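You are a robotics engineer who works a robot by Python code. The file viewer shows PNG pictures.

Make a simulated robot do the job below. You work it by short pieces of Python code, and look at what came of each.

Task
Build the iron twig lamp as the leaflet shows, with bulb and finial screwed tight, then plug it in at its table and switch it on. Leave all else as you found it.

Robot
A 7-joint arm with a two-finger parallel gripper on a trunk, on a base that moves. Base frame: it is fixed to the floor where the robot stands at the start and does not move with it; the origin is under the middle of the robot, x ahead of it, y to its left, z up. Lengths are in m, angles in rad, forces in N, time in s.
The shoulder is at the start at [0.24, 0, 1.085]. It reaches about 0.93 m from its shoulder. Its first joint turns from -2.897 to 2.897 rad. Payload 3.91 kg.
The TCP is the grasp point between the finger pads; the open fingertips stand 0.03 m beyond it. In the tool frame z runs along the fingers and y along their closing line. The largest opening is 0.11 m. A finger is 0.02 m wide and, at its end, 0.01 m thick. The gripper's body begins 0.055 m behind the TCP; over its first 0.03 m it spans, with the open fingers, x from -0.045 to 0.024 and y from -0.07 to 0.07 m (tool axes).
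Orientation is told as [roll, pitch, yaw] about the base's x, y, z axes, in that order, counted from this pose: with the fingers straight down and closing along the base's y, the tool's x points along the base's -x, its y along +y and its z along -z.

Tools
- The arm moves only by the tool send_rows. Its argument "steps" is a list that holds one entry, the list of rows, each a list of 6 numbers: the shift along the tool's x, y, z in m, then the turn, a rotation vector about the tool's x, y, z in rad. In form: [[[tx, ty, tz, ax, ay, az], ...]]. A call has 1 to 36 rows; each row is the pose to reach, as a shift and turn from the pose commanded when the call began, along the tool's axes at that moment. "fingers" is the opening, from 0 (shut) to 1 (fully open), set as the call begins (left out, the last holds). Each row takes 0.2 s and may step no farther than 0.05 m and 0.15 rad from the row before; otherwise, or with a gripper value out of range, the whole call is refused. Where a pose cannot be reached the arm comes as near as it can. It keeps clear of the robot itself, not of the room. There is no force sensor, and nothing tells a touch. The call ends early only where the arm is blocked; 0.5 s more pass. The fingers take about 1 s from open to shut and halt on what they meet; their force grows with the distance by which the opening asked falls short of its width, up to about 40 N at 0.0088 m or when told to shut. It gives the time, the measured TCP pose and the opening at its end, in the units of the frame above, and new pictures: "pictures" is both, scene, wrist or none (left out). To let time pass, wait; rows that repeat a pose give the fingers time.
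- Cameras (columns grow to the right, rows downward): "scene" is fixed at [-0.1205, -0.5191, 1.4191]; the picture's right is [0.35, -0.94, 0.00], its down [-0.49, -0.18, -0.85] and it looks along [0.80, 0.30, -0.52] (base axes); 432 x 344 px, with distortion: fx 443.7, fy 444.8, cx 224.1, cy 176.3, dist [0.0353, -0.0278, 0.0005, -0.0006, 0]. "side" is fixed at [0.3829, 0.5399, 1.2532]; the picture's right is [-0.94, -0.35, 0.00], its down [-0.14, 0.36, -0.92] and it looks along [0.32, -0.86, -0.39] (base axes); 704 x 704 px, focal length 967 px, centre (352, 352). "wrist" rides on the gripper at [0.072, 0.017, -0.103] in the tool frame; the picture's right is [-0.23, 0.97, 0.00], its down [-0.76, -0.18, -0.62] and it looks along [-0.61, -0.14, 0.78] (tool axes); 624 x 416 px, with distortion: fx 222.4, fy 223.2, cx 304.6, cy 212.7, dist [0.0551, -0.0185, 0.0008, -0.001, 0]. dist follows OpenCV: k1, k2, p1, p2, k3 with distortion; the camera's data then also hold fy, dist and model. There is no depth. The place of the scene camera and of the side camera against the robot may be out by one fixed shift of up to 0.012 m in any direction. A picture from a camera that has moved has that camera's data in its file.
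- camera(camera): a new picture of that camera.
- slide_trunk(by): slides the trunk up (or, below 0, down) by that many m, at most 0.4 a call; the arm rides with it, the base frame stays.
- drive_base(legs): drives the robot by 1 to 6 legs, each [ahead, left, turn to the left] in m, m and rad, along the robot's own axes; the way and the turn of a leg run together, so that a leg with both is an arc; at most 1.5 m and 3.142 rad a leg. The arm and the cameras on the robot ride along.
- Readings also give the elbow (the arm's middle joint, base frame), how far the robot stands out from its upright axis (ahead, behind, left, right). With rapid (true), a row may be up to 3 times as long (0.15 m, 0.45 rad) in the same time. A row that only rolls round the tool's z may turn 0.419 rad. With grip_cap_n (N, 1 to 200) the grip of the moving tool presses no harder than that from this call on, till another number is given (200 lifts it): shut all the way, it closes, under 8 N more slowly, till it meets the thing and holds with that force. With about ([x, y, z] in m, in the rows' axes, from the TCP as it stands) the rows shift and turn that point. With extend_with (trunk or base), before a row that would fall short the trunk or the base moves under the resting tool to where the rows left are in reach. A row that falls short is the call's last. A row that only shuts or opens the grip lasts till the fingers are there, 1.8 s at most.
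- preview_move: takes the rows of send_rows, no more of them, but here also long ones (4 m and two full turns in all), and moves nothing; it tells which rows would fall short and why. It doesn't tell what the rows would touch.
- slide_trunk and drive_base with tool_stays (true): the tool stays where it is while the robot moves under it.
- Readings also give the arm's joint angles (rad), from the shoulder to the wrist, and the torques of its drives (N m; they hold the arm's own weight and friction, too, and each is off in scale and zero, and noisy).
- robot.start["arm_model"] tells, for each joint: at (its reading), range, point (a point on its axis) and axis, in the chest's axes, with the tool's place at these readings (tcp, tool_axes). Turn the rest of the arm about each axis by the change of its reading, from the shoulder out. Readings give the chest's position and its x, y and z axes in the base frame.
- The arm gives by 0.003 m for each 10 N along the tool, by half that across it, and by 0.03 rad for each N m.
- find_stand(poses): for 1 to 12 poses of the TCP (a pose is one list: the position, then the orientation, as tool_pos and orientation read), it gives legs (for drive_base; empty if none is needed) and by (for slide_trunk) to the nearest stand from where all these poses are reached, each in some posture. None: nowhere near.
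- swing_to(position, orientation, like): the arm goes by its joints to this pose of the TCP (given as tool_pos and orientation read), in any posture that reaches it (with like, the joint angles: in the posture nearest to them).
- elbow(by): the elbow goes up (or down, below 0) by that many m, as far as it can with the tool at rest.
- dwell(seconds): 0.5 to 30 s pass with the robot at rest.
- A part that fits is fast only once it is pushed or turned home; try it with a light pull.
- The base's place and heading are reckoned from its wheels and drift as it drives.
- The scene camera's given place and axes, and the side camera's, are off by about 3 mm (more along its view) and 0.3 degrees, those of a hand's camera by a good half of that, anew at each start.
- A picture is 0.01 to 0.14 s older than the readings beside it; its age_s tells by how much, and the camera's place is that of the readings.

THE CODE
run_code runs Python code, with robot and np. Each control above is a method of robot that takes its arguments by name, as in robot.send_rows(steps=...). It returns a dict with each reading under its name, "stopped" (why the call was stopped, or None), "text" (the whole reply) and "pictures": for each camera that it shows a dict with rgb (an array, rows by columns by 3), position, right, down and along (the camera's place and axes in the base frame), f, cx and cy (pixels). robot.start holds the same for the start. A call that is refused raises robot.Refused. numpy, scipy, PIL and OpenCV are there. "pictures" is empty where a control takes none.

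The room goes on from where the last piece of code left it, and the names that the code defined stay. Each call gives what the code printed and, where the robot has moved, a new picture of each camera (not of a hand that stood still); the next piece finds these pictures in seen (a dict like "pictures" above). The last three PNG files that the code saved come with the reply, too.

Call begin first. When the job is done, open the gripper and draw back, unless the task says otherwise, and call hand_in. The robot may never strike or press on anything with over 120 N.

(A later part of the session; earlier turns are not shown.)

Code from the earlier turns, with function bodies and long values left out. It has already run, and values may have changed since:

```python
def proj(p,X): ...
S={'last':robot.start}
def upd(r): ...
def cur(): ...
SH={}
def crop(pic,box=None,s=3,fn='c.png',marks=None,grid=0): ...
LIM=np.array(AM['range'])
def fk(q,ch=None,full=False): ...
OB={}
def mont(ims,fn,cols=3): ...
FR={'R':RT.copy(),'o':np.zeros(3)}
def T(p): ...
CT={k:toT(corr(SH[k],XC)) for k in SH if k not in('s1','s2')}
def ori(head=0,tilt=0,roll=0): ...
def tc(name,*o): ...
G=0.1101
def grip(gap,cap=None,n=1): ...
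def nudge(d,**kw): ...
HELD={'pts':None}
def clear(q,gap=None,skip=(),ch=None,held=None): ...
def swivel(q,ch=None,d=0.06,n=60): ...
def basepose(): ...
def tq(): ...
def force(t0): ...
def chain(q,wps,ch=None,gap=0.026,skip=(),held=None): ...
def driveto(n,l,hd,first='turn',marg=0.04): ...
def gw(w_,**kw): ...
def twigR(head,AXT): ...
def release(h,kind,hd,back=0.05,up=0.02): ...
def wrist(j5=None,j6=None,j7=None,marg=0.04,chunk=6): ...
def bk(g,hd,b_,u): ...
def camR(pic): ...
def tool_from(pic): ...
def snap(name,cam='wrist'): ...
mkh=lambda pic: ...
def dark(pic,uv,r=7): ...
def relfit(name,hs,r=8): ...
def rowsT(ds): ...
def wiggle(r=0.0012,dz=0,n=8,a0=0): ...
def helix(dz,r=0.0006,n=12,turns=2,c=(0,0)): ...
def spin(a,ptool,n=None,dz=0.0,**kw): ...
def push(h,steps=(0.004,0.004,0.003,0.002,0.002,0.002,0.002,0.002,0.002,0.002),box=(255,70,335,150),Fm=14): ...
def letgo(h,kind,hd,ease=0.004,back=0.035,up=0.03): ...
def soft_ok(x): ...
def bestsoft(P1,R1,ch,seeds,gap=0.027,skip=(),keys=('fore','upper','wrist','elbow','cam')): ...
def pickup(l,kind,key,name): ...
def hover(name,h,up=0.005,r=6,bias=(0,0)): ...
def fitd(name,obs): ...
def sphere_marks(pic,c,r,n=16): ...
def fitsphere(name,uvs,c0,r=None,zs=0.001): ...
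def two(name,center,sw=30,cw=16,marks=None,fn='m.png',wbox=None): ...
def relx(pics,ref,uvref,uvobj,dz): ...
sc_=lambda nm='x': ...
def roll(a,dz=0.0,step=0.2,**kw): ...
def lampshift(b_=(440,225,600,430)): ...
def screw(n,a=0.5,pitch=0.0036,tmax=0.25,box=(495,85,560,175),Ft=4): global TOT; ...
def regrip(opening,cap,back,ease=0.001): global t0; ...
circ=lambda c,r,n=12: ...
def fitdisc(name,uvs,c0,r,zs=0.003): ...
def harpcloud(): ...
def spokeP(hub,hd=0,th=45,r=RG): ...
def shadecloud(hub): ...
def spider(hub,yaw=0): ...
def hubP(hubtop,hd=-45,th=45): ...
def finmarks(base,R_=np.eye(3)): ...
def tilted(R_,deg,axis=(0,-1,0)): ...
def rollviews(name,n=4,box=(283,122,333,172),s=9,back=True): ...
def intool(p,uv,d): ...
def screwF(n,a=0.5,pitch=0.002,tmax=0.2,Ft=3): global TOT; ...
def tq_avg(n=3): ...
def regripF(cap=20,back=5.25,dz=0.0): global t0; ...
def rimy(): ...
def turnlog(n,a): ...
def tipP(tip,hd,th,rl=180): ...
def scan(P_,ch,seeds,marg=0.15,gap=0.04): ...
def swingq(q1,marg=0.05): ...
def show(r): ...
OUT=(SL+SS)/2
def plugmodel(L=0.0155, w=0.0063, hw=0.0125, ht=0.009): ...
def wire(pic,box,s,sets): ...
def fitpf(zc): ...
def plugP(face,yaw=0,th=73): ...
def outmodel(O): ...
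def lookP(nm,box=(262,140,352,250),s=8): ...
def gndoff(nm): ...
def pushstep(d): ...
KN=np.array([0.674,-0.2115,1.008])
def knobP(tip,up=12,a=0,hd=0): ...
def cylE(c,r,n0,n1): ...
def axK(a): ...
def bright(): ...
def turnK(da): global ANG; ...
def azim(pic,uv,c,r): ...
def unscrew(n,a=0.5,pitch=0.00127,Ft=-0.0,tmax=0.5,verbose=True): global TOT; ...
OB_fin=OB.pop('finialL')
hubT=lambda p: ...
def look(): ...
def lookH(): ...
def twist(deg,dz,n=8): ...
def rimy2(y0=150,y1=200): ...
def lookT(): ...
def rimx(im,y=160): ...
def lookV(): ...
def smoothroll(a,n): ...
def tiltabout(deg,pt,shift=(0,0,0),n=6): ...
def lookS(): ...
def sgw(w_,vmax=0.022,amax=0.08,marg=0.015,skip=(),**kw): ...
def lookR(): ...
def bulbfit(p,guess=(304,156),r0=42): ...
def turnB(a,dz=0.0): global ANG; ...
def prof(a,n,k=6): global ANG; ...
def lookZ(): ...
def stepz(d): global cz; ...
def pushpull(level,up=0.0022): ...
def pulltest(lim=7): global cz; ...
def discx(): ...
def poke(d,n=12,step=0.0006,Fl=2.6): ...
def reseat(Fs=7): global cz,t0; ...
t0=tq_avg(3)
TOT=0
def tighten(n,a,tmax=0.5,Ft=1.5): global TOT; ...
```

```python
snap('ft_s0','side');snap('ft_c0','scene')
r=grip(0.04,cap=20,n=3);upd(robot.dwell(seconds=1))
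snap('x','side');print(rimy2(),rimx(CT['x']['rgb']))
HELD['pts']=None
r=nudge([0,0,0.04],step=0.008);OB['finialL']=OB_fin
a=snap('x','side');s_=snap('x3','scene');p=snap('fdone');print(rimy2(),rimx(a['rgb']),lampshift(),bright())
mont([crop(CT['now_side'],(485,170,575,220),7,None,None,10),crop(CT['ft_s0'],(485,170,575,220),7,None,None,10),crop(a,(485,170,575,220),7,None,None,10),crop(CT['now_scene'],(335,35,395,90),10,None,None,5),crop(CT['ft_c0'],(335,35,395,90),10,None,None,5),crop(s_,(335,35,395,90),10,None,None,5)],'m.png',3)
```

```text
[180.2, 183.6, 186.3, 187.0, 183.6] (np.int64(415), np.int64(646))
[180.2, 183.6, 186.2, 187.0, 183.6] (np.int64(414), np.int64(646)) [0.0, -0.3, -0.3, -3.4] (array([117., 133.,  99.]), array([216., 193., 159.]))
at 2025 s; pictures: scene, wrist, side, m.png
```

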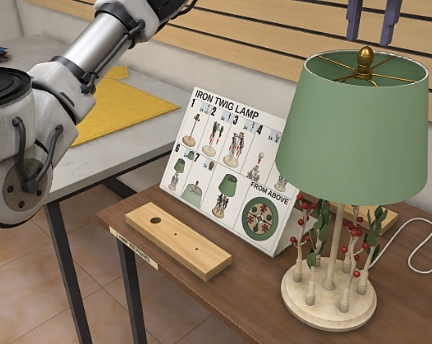

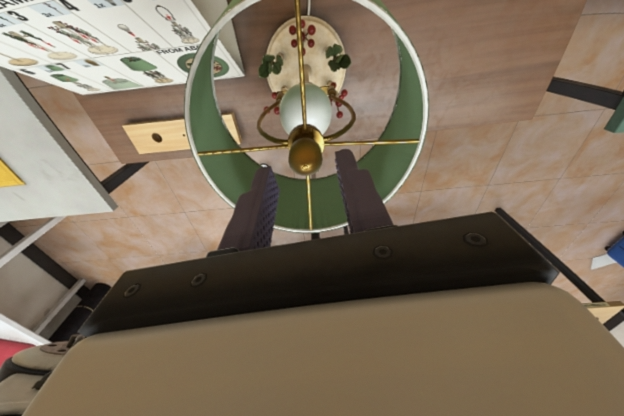

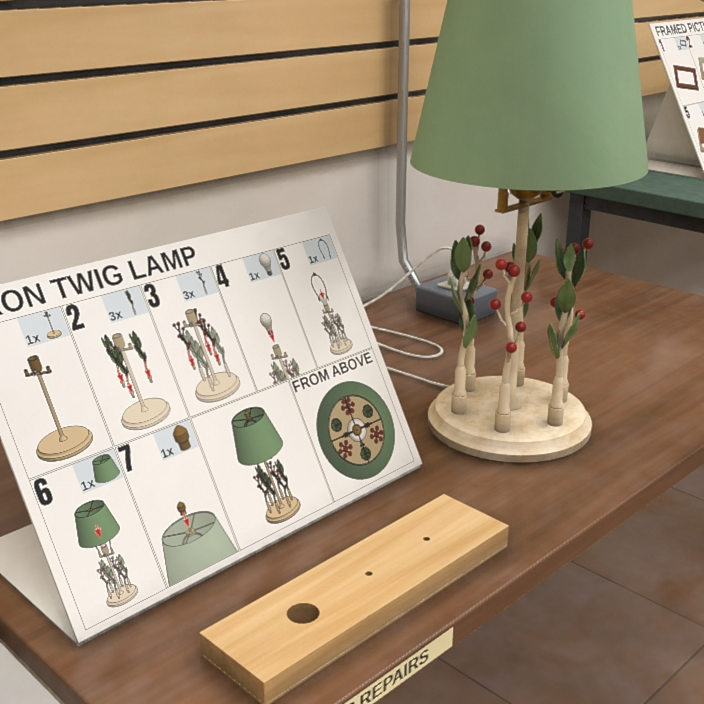

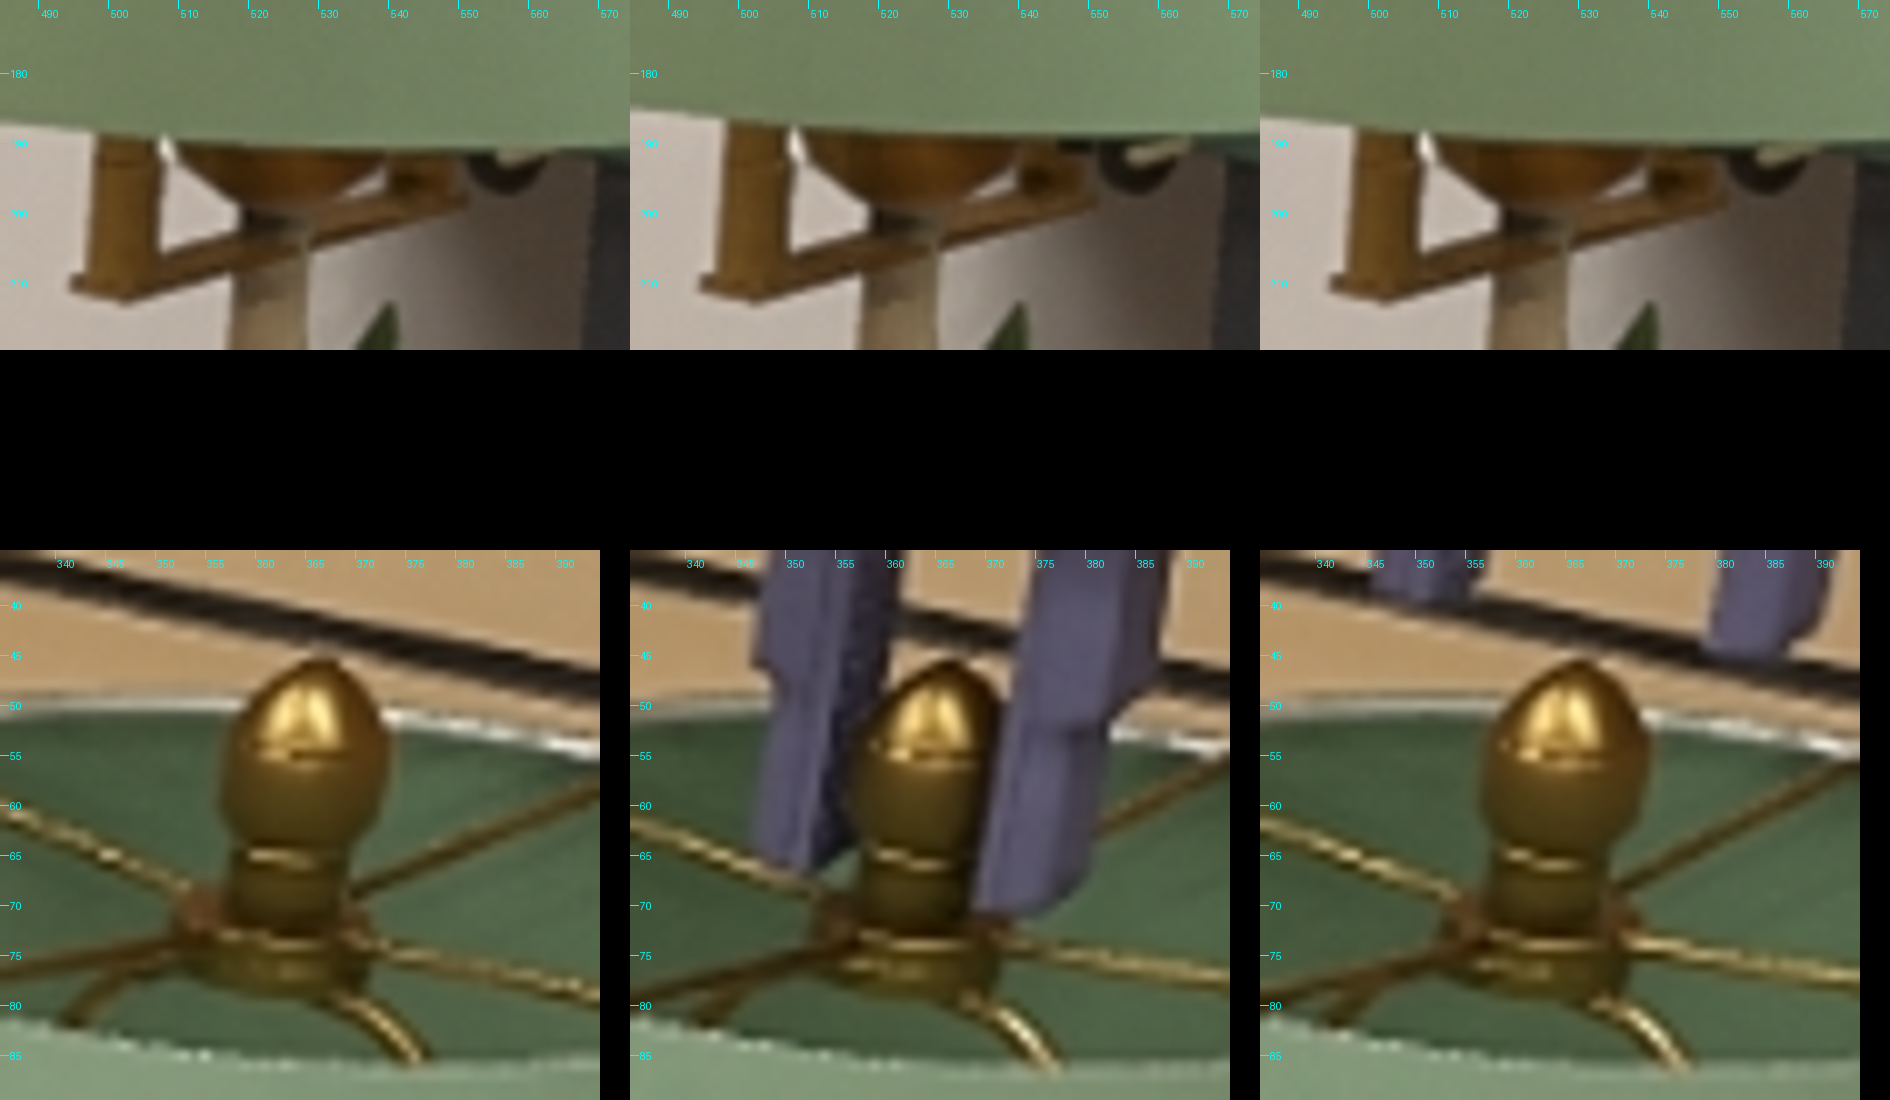

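```python
print(S['last']['joint angles'],basepose(),np.round(FR['R'].T@cur()[1],2))
q0=np.array(S['last']['joint angles'])
Q=chain(q0,[([0.70,-0.205,1.305],ori(0,12,165)),([0.61,-0.15,1.35],ori(-10,55,150))],gap=0.036)
```

```text
[-0.351, 2.0, 1.206, 1.271, -1.906, -2.016, 1.95] (np.float64(-0.01659226077927575), np.float64(-0.02558477209779251), np.float64(-0.003346635819887589)) [[ 0.99  0.11  0.  ]
 [ 0.11 -0.99  0.  ]
 [ 0.   -0.   -1.  ]]
ok   [ 0.7   -0.205  1.305] [-0.46  2.08  1.14  1.43 -1.86 -1.93  1.76] elb [0.51 0.08 1.34] {'finger': (0.024, 'finialL')}
ok   [ 0.61 -0.15  1.35] [-0.94  2.02  0.72  2.17 -1.51 -1.63  1.4 ] elb [0.43 0.21 1.33] {}
at 2025 s; pictures: none, as the robot has not moved
```

```python
snap('asm_s','side');snap('asm_c','scene')
gw(([0.70,-0.205,1.305],ori(0,12,165)),marg=0.012)
gw(([0.61,-0.15,1.35],ori(-10,55,150)))
driveto(0.02,-0.12,basepose()[2])
driveto(0.03,-0.62,basepose()[2])
print(S['last']['joint angles'],T(cur()[0]),S['last']['trunk travel left (down, up)'])
A_=([0.85,-0.70,1.33],ori(0,78,180))
qA=chain(np.array(S['last']['joint angles']),[A_],gap=0.036)[-1]
```

```text
[ 0.699 -0.204  1.304] [-0.464, 2.084, 1.14, 1.436, -1.862, -1.925, 1.759] {}
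[ 0.609 -0.151  1.352] [-0.93, 2.014, 0.719, 2.155, -1.517, -1.644, 1.408] {}
drive clearance {}
drive None [ 0.021 -0.12  -0.   ]
drive clearance {}
drive None [ 0.025 -0.62  -0.002]
[-0.929, 2.016, 0.721, 2.154, -1.52, -1.646, 1.408] [ 0.6528 -0.7447  1.3502] [-0.661, 0.021]
ok   [ 0.85 -0.7   1.33] [-0.92  1.98  1.19  1.99 -0.81 -1.23  1.81] elb [ 0.49 -0.38  1.3 ] {}
at 2033 s; pictures: scene, wrist, side
```

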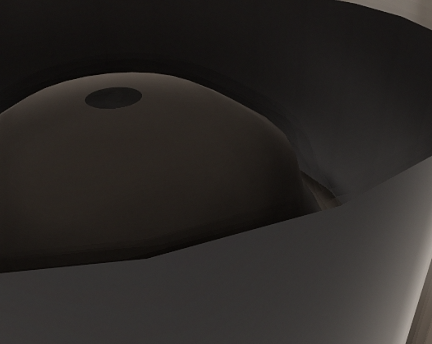

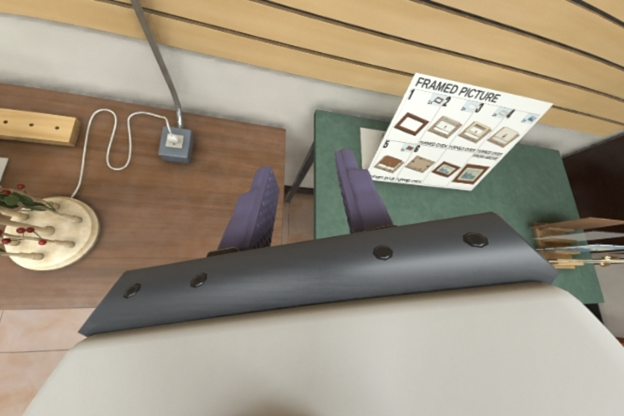

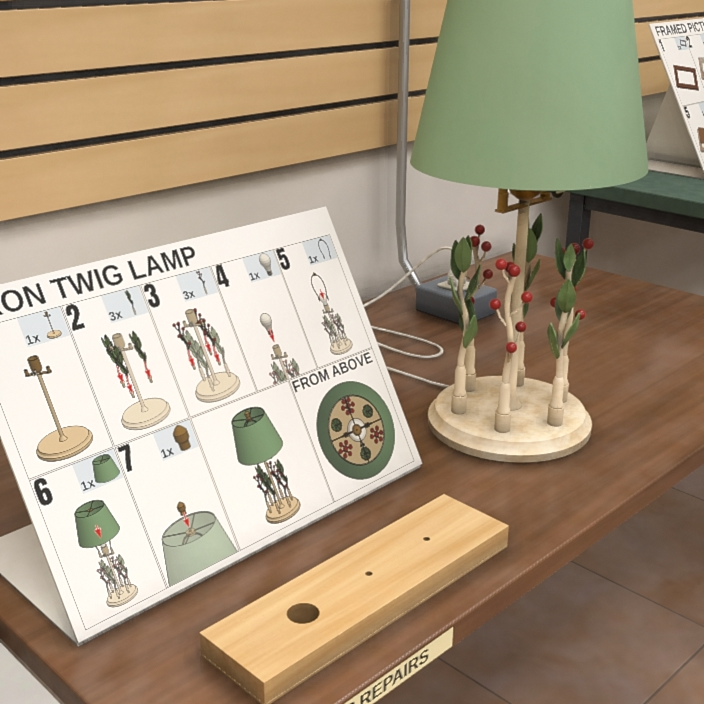

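```python
q0=np.array(S['last']['joint angles'])
KC0=np.array([0.6733,-0.2128,1.0083]);TIP=KC0+[0.0085,0,0.0003]
print(OUT,np.round(OB['plugIn'].mean(0),3),np.round(OB['box'].mean(0),3))
PK_=knobP(TIP,20,0);PP_=plugP(OUT)
seedsL=[q0,np.array([-0.5,1.7,1.5,2.0,-1.5,-1.2,2.0]),np.array([-1.2,1.5,1.5,2.3,-0.5,-1.3,-1.5]),np.array([-0.2,1.2,1.8,1.5,-0.5,-1.0,2.0]),np.array([-0.5,1.5,1.5,2.0,1.5,1.2,-1.0])]
seedsR=[np.array([1.2,1.5,-1.5,2.3,0.5,-1.3,1.5]),np.array([0.5,1.0,-1.5,2.3,-0.5,-1.3,1.5]),np.array([0.5,1.0,-1.5,1.5,1.2,-1.3,-2.0])]
for nm,P_ in(('knob',PK_),('plug',PP_)):
    o=scan(P_,None,seedsL+seedsR,0.15,0.03)
    for sg in(1,-1):
        oo=[x for x in o if x[1][2]*sg>0]
        if oo:
            oo.sort(key=lambda x:-min(x[0][0],0.06)-0.02*np.minimum(x[1]-LIM[:,0],LIM[:,1]-x[1]).min())
            for b_ in oo[:2]: print(nm,sg,len(oo),b_[0],np.round(b_[1],2),np.round(T(fk(b_[1],None,True)[2][3]),2))
        else: print(nm,sg,None)
for k in('k12','k13','in4','in5'): print(k,SH[k].get('q'))
```

```text
[ 1.0046 -0.4707  0.767 ] [ 1.005 -0.471  0.8  ] [ 1.002 -0.472  0.753]
knob 1 172 (0.033, 'cam', 'L3') [-1.13  0.22  0.    1.8   1.42  1.03 -1.9 ] [ 0.31 -0.52  0.8 ]
knob 1 172 (0.033, 'cam', 'L3') [-1.19  0.22  0.07  1.8   1.4   1.02 -1.9 ] [ 0.31 -0.52  0.8 ]
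knob -1 112 (0.033, 'cam', 'L3') [-0.87  0.23 -0.3   1.8   1.47  1.09 -1.91] [ 0.33 -0.53  0.8 ]
knob -1 112 (0.033, 'cam', 'L3') [-0.93  0.23 -0.22  1.8   1.45  1.07 -1.9 ] [ 0.33 -0.52  0.8 ]
plug 1 176 (0.068, 'wrist', 'table') [-1.03  0.91  1.55  1.28  0.18 -0.32  1.97] [ 0.44 -0.4   0.93]
plug 1 176 (0.068, 'wrist', 'table') [-1.03  0.91  1.55  1.28  0.18 -0.32  1.97] [ 0.44 -0.4   0.93]
plug -1 71 (0.068, 'wrist', 'table') [ 0.45  0.77 -1.35  1.28 -0.46 -0.79 -1.79] [ 0.51 -0.7   0.89]
plug -1 71 (0.068, 'wrist', 'table') [ 0.45  0.78 -1.36  1.28 -0.46 -0.79 -1.78] [ 0.51 -0.7   0.9 ]
k12 [-0.218, 0.201, -1.204, 1.932, -1.529, -1.408, 1.164]
k13 [-1.112, 0.3, -0.122, 1.702, -1.719, -1.391, 1.984]
in4 [0.522, 1.257, -2.19, 1.738, -0.281, -1.316, -1.1]
in5 [0.572, 1.274, -2.21, 1.913, -0.281, -1.433, -1.136]
at 2033 s; pictures: none, as the robot has not moved
```

```python
gw(A_,marg=0.05)
show(roll(-np.pi,step=0.3))
q=np.array(S['last']['joint angles'])
Qs=swivel(q,None,0.15,60)
for x in Qs[::4]:
    c_=clear(x);print(np.round(x,2),np.round(T(fk(x,None,True)[2][3]),2),min((v[0],k,v[1]) for k,v in c_.items()) if c_ else None)
```

```text
[ 0.851 -0.702  1.332] [-0.862, 1.88, 1.136, 1.977, -0.764, -1.318, 1.897] {}
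None [-0.26, 1.201, 0.473, 1.99, -0.161, -1.737, -0.452] [ 0.849 -0.697  1.331] [ 0.61  -0.548  1.048]
[ 1.35  2.06 -1.24  1.99  0.96 -0.8   1.24] [ 0.37 -0.92  1.33] None
[ 1.19  1.72 -1.04  1.99  0.88 -1.1   0.96] [ 0.43 -0.94  1.22] None
[ 0.96  1.43 -0.8   1.99  0.73 -1.36  0.69] [ 0.49 -0.9   1.12] (0.275, 'fore', 'leaflet3')
[ 0.69  1.22 -0.51  1.99  0.54 -1.56  0.42] [ 0.55 -0.83  1.05] (0.224, 'fore', 'leaflet3')
[ 0.37  1.11 -0.18  1.99  0.32 -1.69  0.14] [ 0.58 -0.74  1.02] None
[ 0.05  1.11  0.15  1.99  0.09 -1.75 -0.15] [ 0.6  -0.64  1.02] None
[-0.26  1.2   0.47  1.99 -0.16 -1.74 -0.45] [ 0.61 -0.55  1.05] None
[-0.53  1.39  0.76  1.99 -0.41 -1.65 -0.76] [ 0.59 -0.46  1.11] (0.103, 'elbow', 'shadeL')
[-0.76  1.66  1.    1.99 -0.64 -1.47 -1.07] [ 0.55 -0.4   1.2 ] (0.089, 'fore', 'shadeL')
[-0.93  1.99  1.2   1.99 -0.82 -1.22 -1.35] [ 0.49 -0.38  1.31] (0.163, 'elbow', 'shadeL')
at 2038 s; pictures: scene, wrist, side
```

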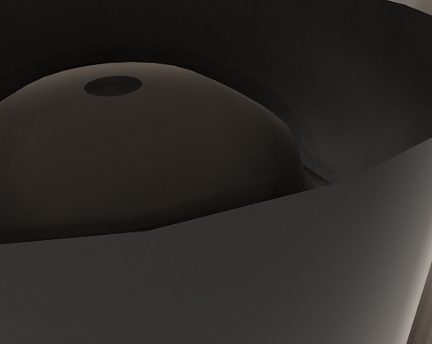

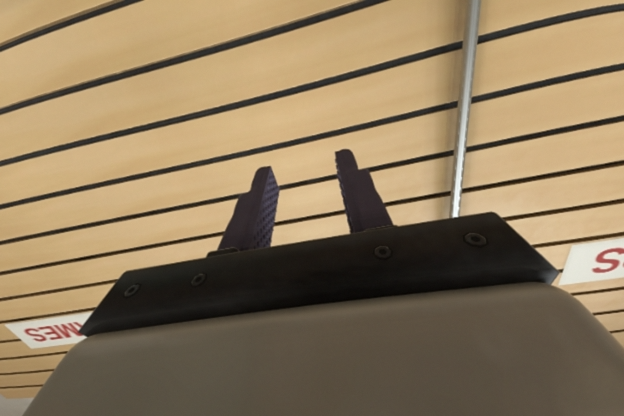

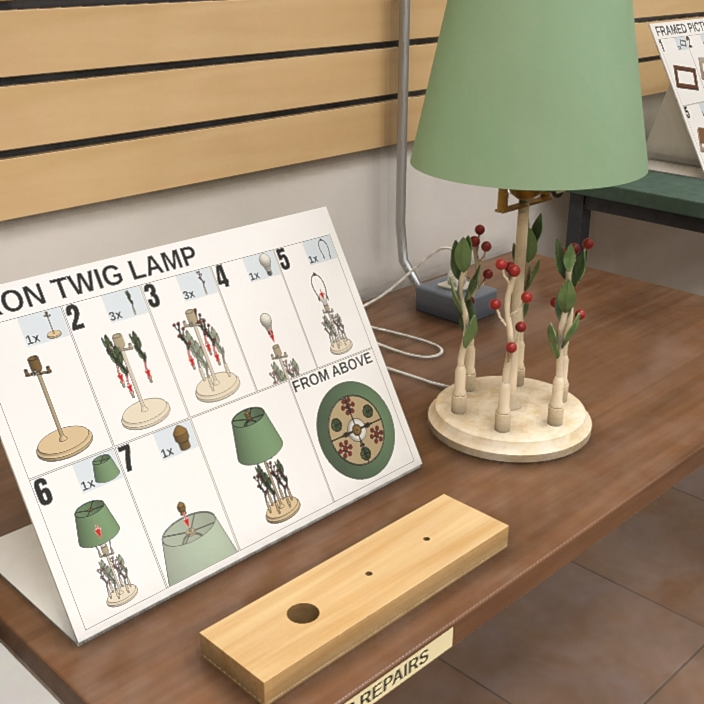

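```python
show(upd(robot.elbow(by=-0.1)))
q0=np.array(S['last']['joint angles'])
Ol=OB['lamp'];print(len(Ol),(Ol[:,2]>0.995).sum(),np.round(Ol[Ol[:,2]>0.995].min(0),3))
OB['lamp']=Ol[~((Ol[:,2]>0.992)&(Ol[:,0]<0.693))]
wps=[([0.78,-0.64,1.18],ori(0,95,0)),([0.70,-0.48,1.0],ori(0,95,0)),([0.56,-0.35,0.95],ori(10,98,0)),knobP(KN+[-0.11,-0.03,-0.035],12,0,5),knobP(TIP-axK(0)*0.05,20,0),knobP(TIP-axK(45)*0.02,20,45),knobP(TIP,20,45),knobP(TIP,20,0),knobP(TIP,20,-45)]
Q=chain(q0,wps,gap=0.026)
```

```text
None [0.005, 1.124, 0.199, 1.984, 0.051, -1.754, -0.187] [ 0.849 -0.697  1.331] [ 0.606 -0.627  1.022]
924 345 [ 0.667 -0.256  0.999]
ok   [ 0.78 -0.64  1.18] [-0.16  0.41  0.23  2.45  0.07 -1.19 -0.11] elb [ 0.44 -0.6   0.83] {}
ok   [ 0.7  -0.48  1.  ] [-0.48 -0.2  -0.06  2.43 -0.84 -0.76  0.62] elb [ 0.23 -0.64  0.79] {}
ok   [ 0.56 -0.35  0.95] [-0.68 -0.37 -0.41  2.36 -1.51 -0.83  1.1 ] elb [ 0.18 -0.67  0.8 ] {}
ok   [ 0.535 -0.244  0.967] [-0.74 -0.01 -0.63  2.07 -1.64 -1.22  1.12] elb [ 0.27 -0.59  0.79] {}
ok   [ 0.607 -0.213  0.981] [-0.7   0.18 -0.59  1.83 -1.7  -1.21  1.24] elb [ 0.33 -0.54  0.8 ] {'finger': (0.031, 'L3')}
ok   [ 0.635 -0.201  0.997] [-0.8   0.41 -0.54  1.65 -1.6  -1.53  1.96] elb [ 0.37 -0.49  0.83] {'finger': (0.011, 'shadeL'), 'body': (0.024, 'shadeL')}
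ok   [ 0.654 -0.206  1.001] [-0.77  0.42 -0.52  1.65 -1.58 -1.5   1.96] elb [ 0.38 -0.49  0.83] {'finger': (0.011, 'shadeL'), 'body': (0.004, 'shadeL')}
ok   [ 0.654 -0.213  0.998] [-0.64  0.25 -0.56  1.8  -1.63 -1.15  1.23] elb [ 0.35 -0.53  0.81] {'finger': (0.012, 'lamp'), 'body': (0.005, 'shadeL'), 'cam': (0.033, 'L3')}
ok   [ 0.654 -0.22   1.001] [-0.56  0.13 -0.54  2.01 -1.34 -0.86  0.24] elb [ 0.32 -0.56  0.79] {'finger': (0.011, 'lamp'), 'body': (0.004, 'shadeL'), 'cam': (0.031, 'L3')}
at 2039 s; pictures: scene, wrist, side
```

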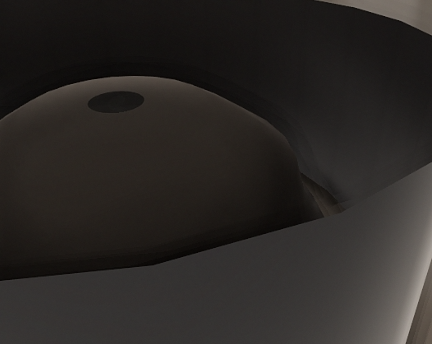

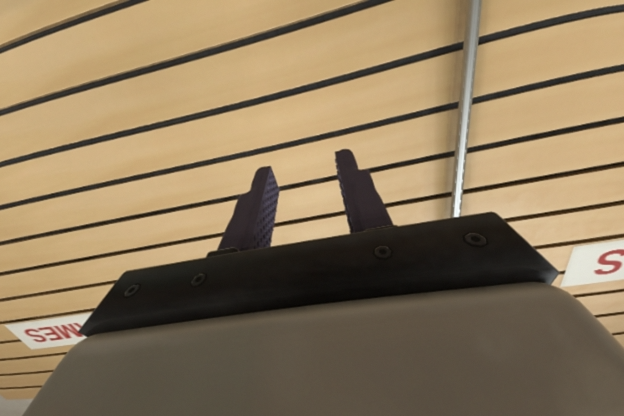

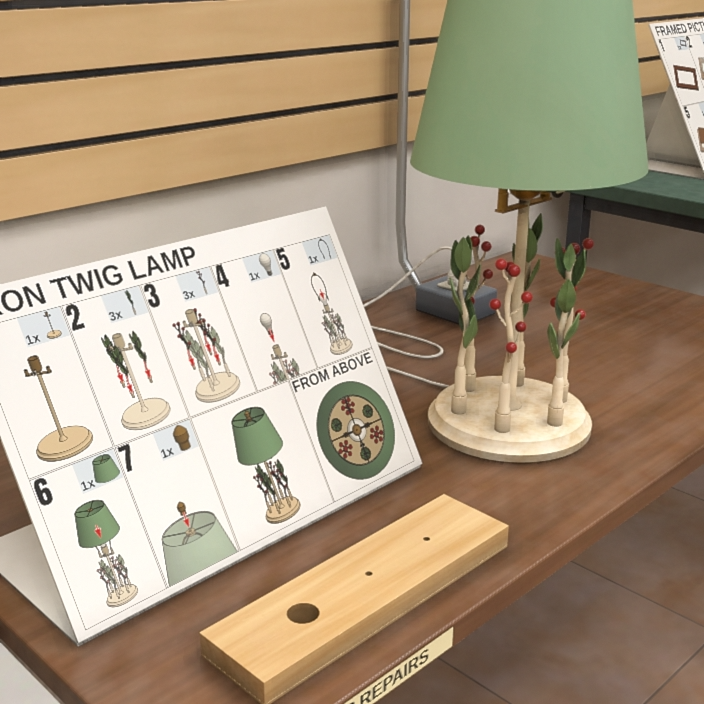

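```python
gw(wps[0],marg=0.03,fingers=0.026/G);gw(wps[1],marg=0.03);gw(wps[2],marg=0.03);pa=snap('n0')
gw(wps[3],marg=0.03);pb=snap('n1')
gw(knobP(KN+[-0.105,0.035,-0.01],5,0,-8),marg=0.02);pc=snap('n2')
ims=[]
for p in(pa,pb,pc):
    u=proj(p,KC0);ims.append(wire(p,(u[0]-32,u[1]-30,u[0]+32,u[1]+34),10,[(cylE(KC0,0.0075,0.0005,0.0065),(0,255,0))]))
mont(ims,'m.png',3)
```

```text
[ 0.781 -0.642  1.18 ] [-0.15, 0.41, 0.234, 2.445, 0.08, -1.19, -0.112] {}
[ 0.7   -0.481  0.999] [-0.464, -0.195, -0.077, 2.433, -0.843, -0.749, 0.62] {}
[ 0.561 -0.35   0.949] [-0.897, -0.349, -0.234, 2.361, -1.478, -0.909, 1.105] {}
[ 0.535 -0.244  0.969] [-0.963, -0.003, -0.415, 2.073, -1.623, -1.234, 1.114] {}
[ 0.538 -0.172  0.996] [-1.075, 0.379, -0.433, 1.768, -1.538, -1.649, 1.016] {}
at 2048 s; pictures: scene, wrist, side, m.png
```

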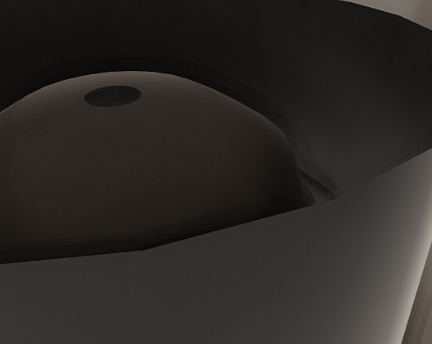

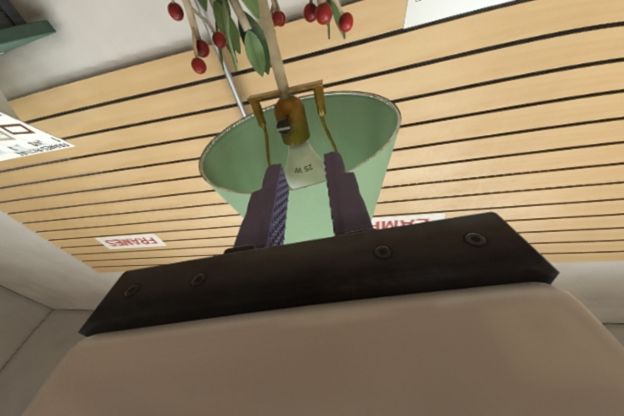

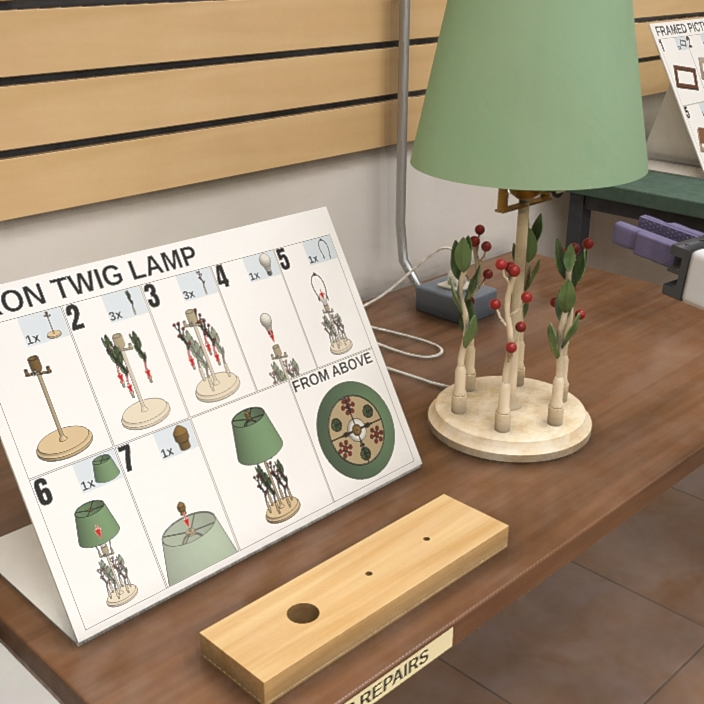

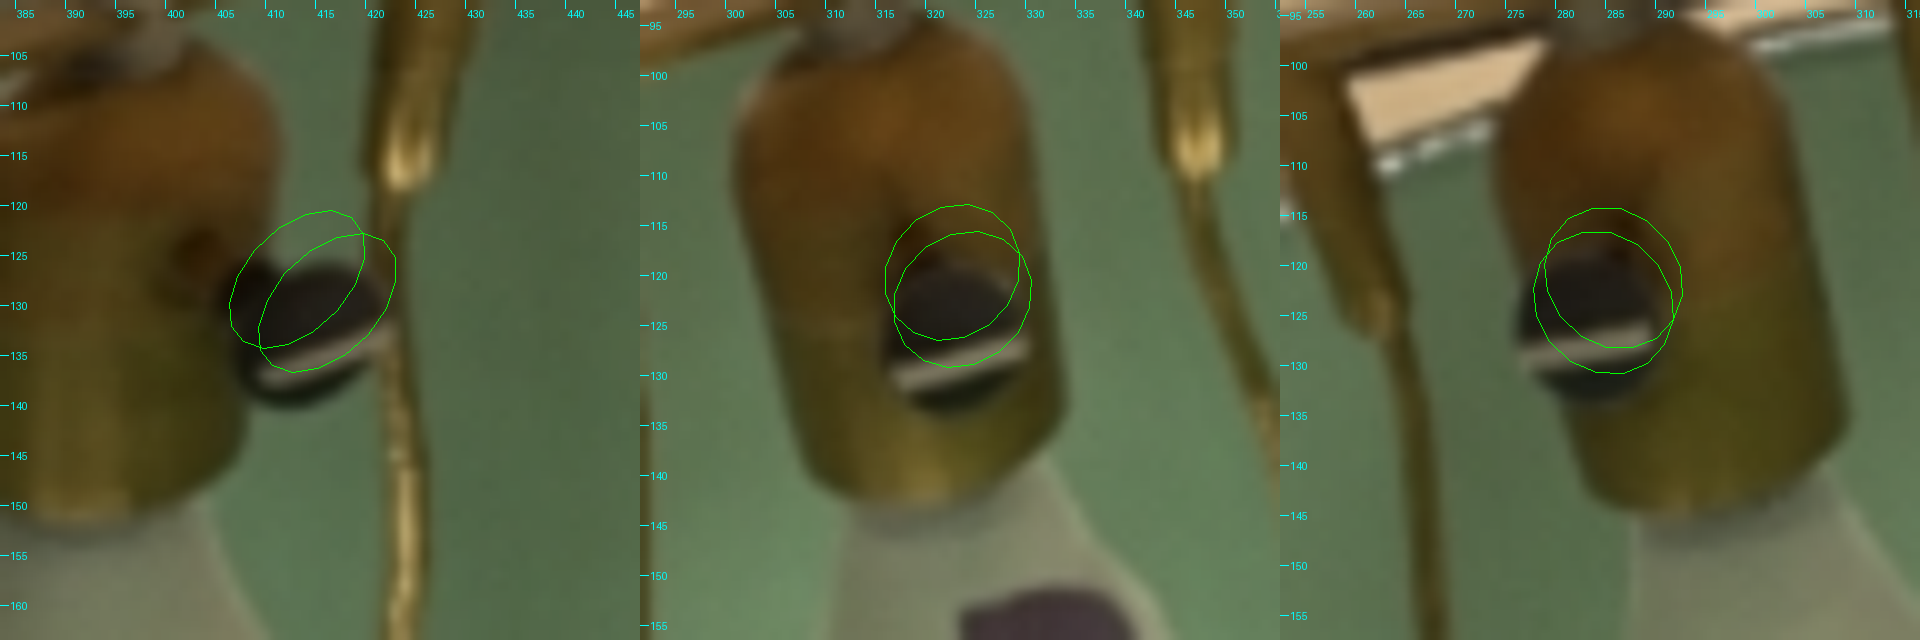

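```python
KF=tc('stripe',('n0',(415.6,135.0)),('n1',(323.2,128.8)),('n2',(283.0,128.2)))
gw(knobP(KN+[-0.07,-0.005,-0.025],12,0,0),marg=0.02);pd=snap('n3')
ims=[]
for nm in('n0','n1','n2','n3'):
    p=CT[nm];u=proj(p,KF);ims.append(wire(p,(u[0]-20,u[1]-22,u[0]+20,u[1]+18),12,[(cylE(KF,0.0075,0.0005,0.0065),(0,255,0))]))
mont(ims,'m.png',4)
b=(190,60,460,260);mont([crop(CT['k3'],b,3.6,None),crop(pd,b,3.6,None)],'a.png',2)
```

```text
stripe [ 0.6698 -0.215   1.0116] [0.2 0.1] [-0.3 -0.9] [0.1 0.8]
[ 0.576 -0.218  0.976] [-0.916, 0.148, -0.428, 1.929, -1.592, -1.3, 1.114] {}
at 2049 s; pictures: scene, wrist, side, m.png, a.png
```

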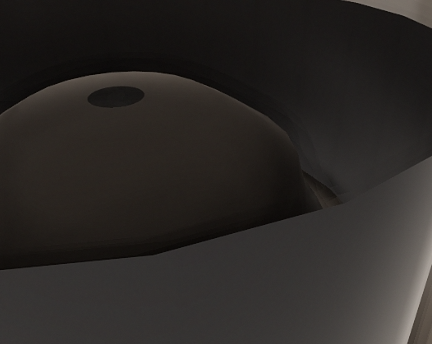

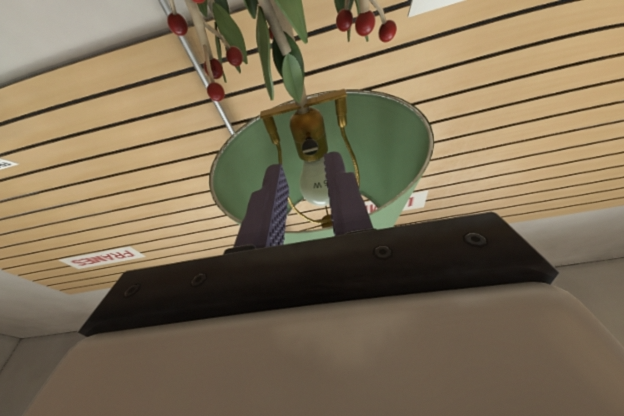

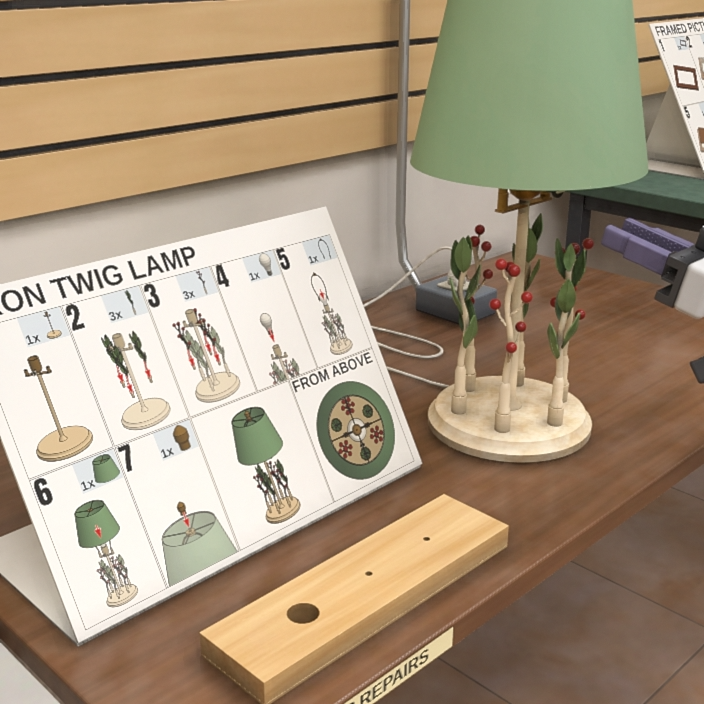

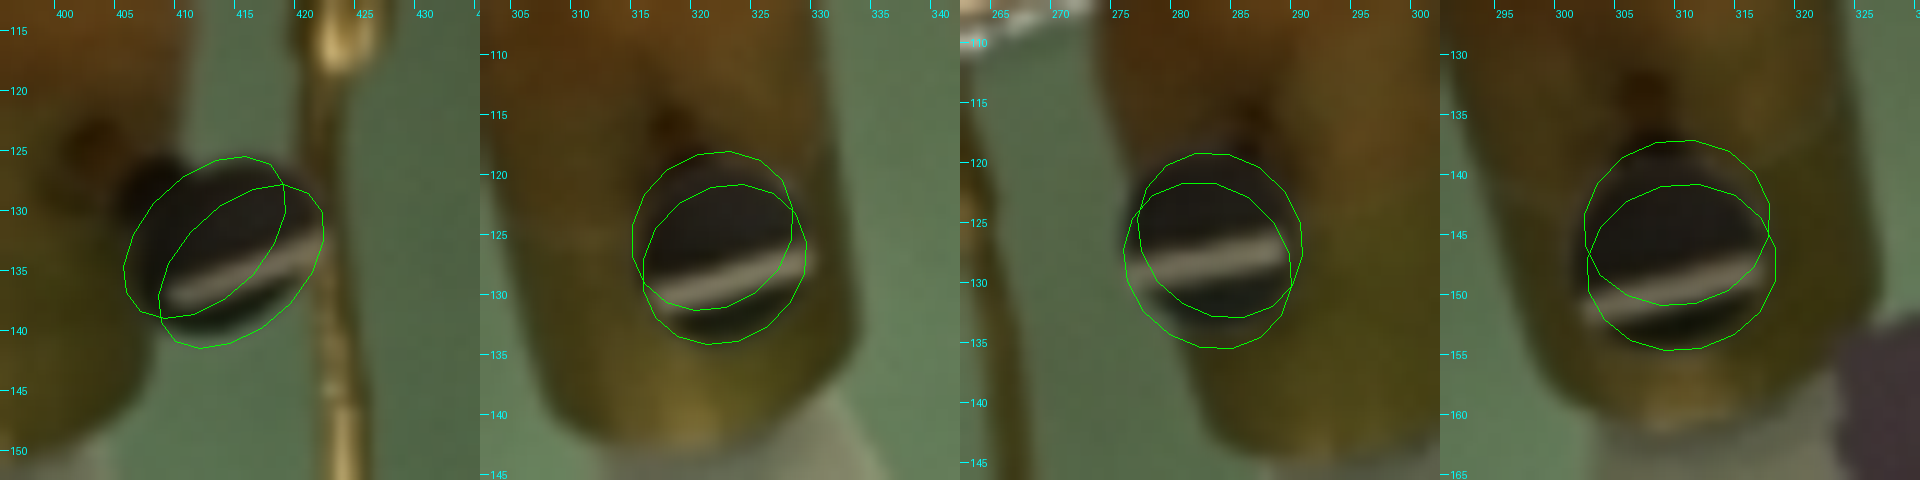

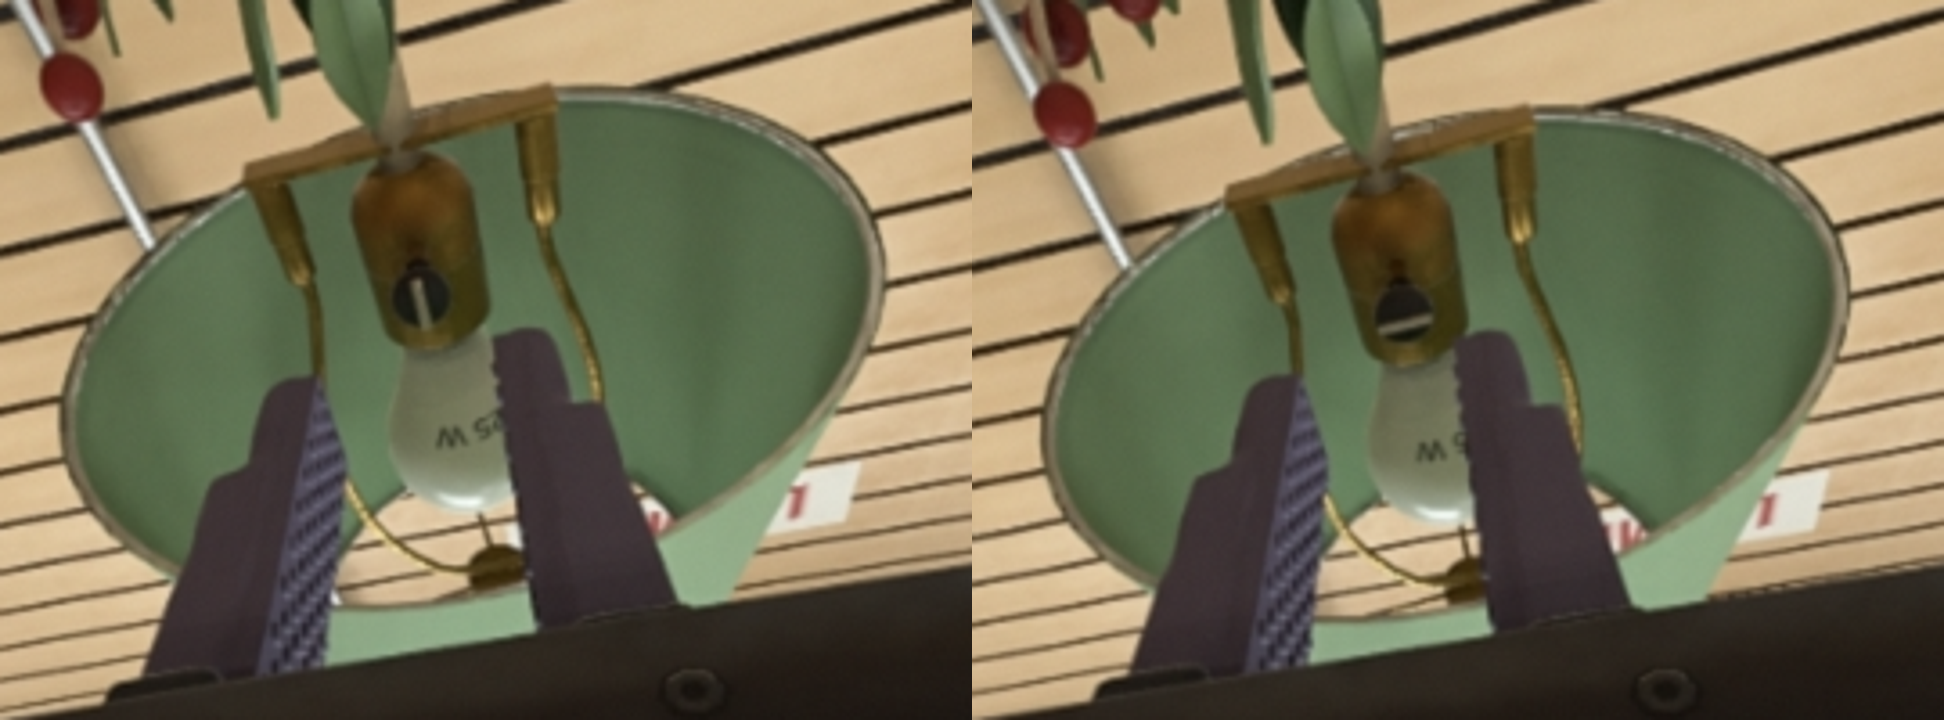

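```python
KC=np.array([0.6705,-0.215,1.0113]);dL2=KC-KC0;print(dL2)
LK=('lamp','L3','T0','T1','T2','T4','T5','bulbL','harpL','finialL','shadeL')
for k in LK: OB[k]=OB[k]+dL2
TIP=KC+[0.0085,0,0.0003]
gw(knobP(TIP-axK(0)*0.05,20,0),marg=0.012,fingers=0.026/G);gw(knobP(TIP-axK(45)*0.02,20,45),marg=0.006,step=0.015)
upd(robot.dwell(seconds=0.5))
p=snap('n13');u=proj(p,KC);pt,Rt=p['toolT'];print(u,'tip',pt+Rt@[0,0,0.03]-KC)
bb=(275,130,345,210)
mont([crop(CT['k13'],bb,8,None,None,5),wire(p,bb,8,[(cylE(KC,0.0075,0.0005,0.0065),(0,255,0))]),crop(snap('x','side'),(520,140,680,300),4,None)],'m.png',3)
```

```text
[-0.0028 -0.0022  0.003 ]
[ 0.603 -0.216  0.986] [-0.857, 0.161, -0.41, 1.854, -1.724, -1.178, 1.234] {'finger': (0.033, 'L3')}
[ 0.632 -0.201  1.   ] [-0.949, 0.384, -0.342, 1.663, -1.656, -1.477, 1.946] {'finger': (0.01, 'shadeL'), 'body': (0.025, 'shadeL')}
[302.4031 167.2356] tip [-0.0108  0.0071 -0.0034]
at 2052 s; pictures: scene, wrist, side, m.png
```

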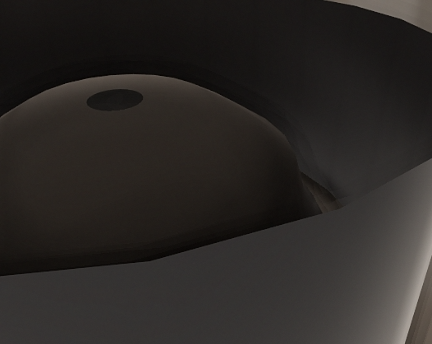

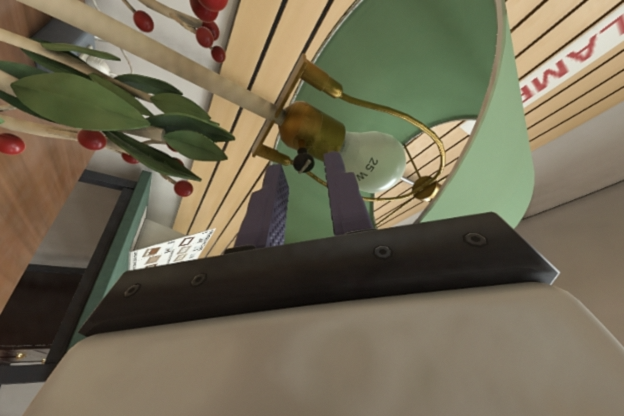

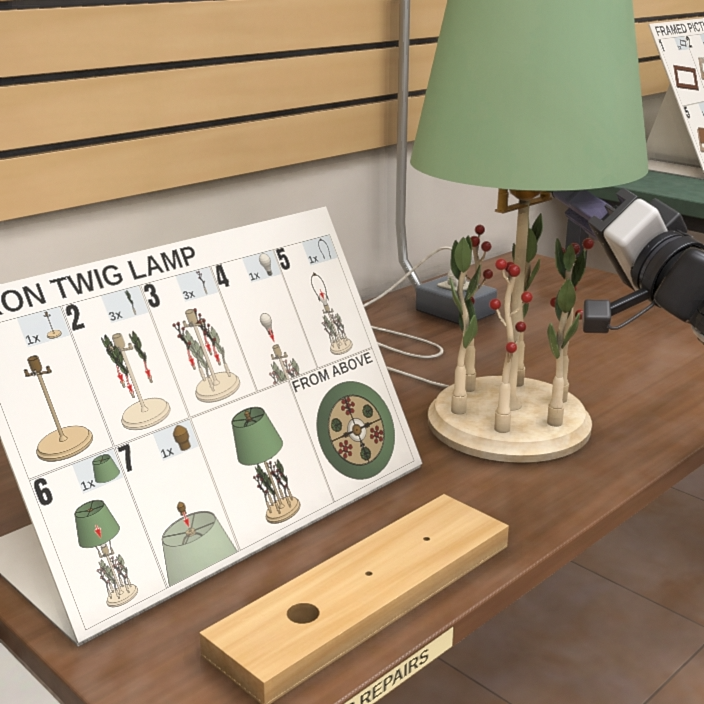

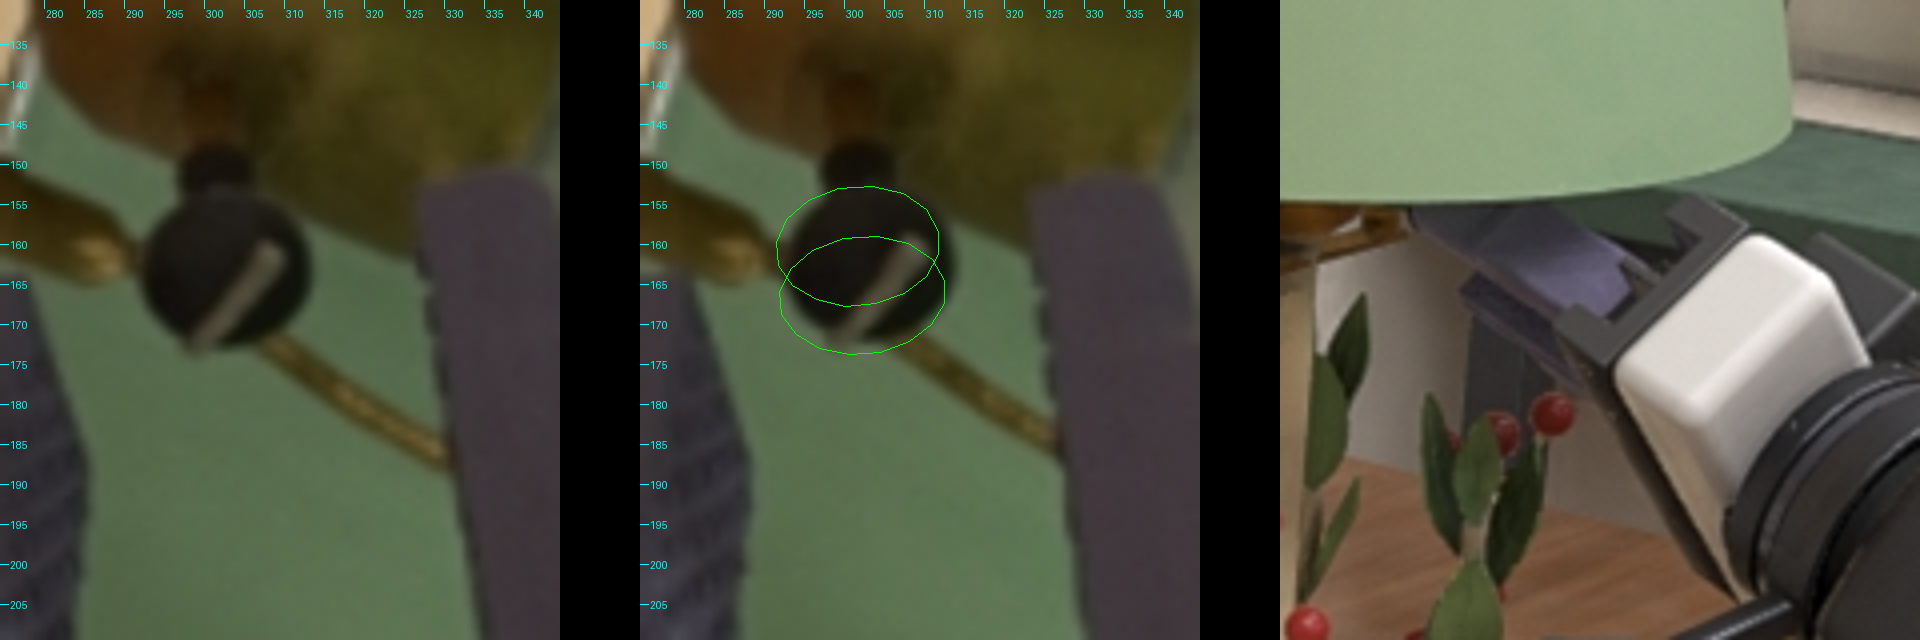

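```python
gw(knobP(TIP,20,45),marg=0.001,step=0.007);t0=tq_avg(2);snap('x','side');print(lampshift())
r=grip(0,cap=5,n=2);r=grip(0,cap=20,n=2);print(r['finger_gap'],force(t0)[0])
BK=(235,115,415,225)
ims=[crop(snap('k11'),BK,2.7,None)]
ANG=45;PK=[0.0008,0,0.026];b0=bright()
for da in(-13,-13,-13,-13,-13,-13,-12):
    c_=clear(np.array(S['last']['joint angles']))
    if min(v[0] for v in c_.values())<0.001: print('too near',c_);break
    b=turnK(da);ims.append(crop(snap('k7'),BK,2.7,None))
    if np.abs(b[0]-b0[0]).max()>20 or max(map(abs,lampshift()[:2]))>1.5: print('change');break
mont(ims,'m.png',4)
```

```text
[ 0.65  -0.21   1.004] [-0.915, 0.382, -0.332, 1.672, -1.642, -1.426, 1.951] {'finger': (0.012, 'shadeL'), 'body': (0.005, 'shadeL')}
[0.0, -0.2, -0.3, 1.6]
0.0153 [-0.1  0.1 -0.2]
32 F [ 0.4  0.9 -0. ] t7 0.06 gap 0.0153 lamp [0.0, -0.4, -0.3] (array([141., 160., 123.]), array([219., 195., 161.]))
19 F [-1.4 -0.6  0.7] t7 -0.07 gap 0.0153 lamp [0.0, -0.4, -0.3] (array([141., 160., 123.]), array([220., 196., 162.]))
6 F [ 1.1 -1.4 -1.6] t7 0.01 gap 0.0153 lamp [0.0, -0.3, -0.3] (array([141., 160., 123.]), array([222., 199., 164.]))
-7 F [ 1.6 -0.3  1.4] t7 -0.03 gap 0.0153 lamp [0.0, -0.3, -0.3] (array([141., 160., 123.]), array([223., 199., 164.]))
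-20 F [-0.1 -1.8 -0.5] t7 -0.04 gap 0.0153 lamp [0.0, -0.3, -0.3] (array([141., 160., 123.]), array([223., 199., 164.]))
-33 F [ 2.7 -2.9 -0.1] t7 -0.01 gap 0.0153 lamp [0.0, -0.2, -0.4] (array([141., 160., 123.]), array([224., 200., 165.]))
-45 F [ 1.2 -0.1  2.5] t7 -0.01 gap 0.0153 lamp [-0.0, -0.3, -0.4] (array([141., 160., 123.]), array([225., 201., 166.]))
at 2062 s; pictures: scene, wrist, side, m.png
```

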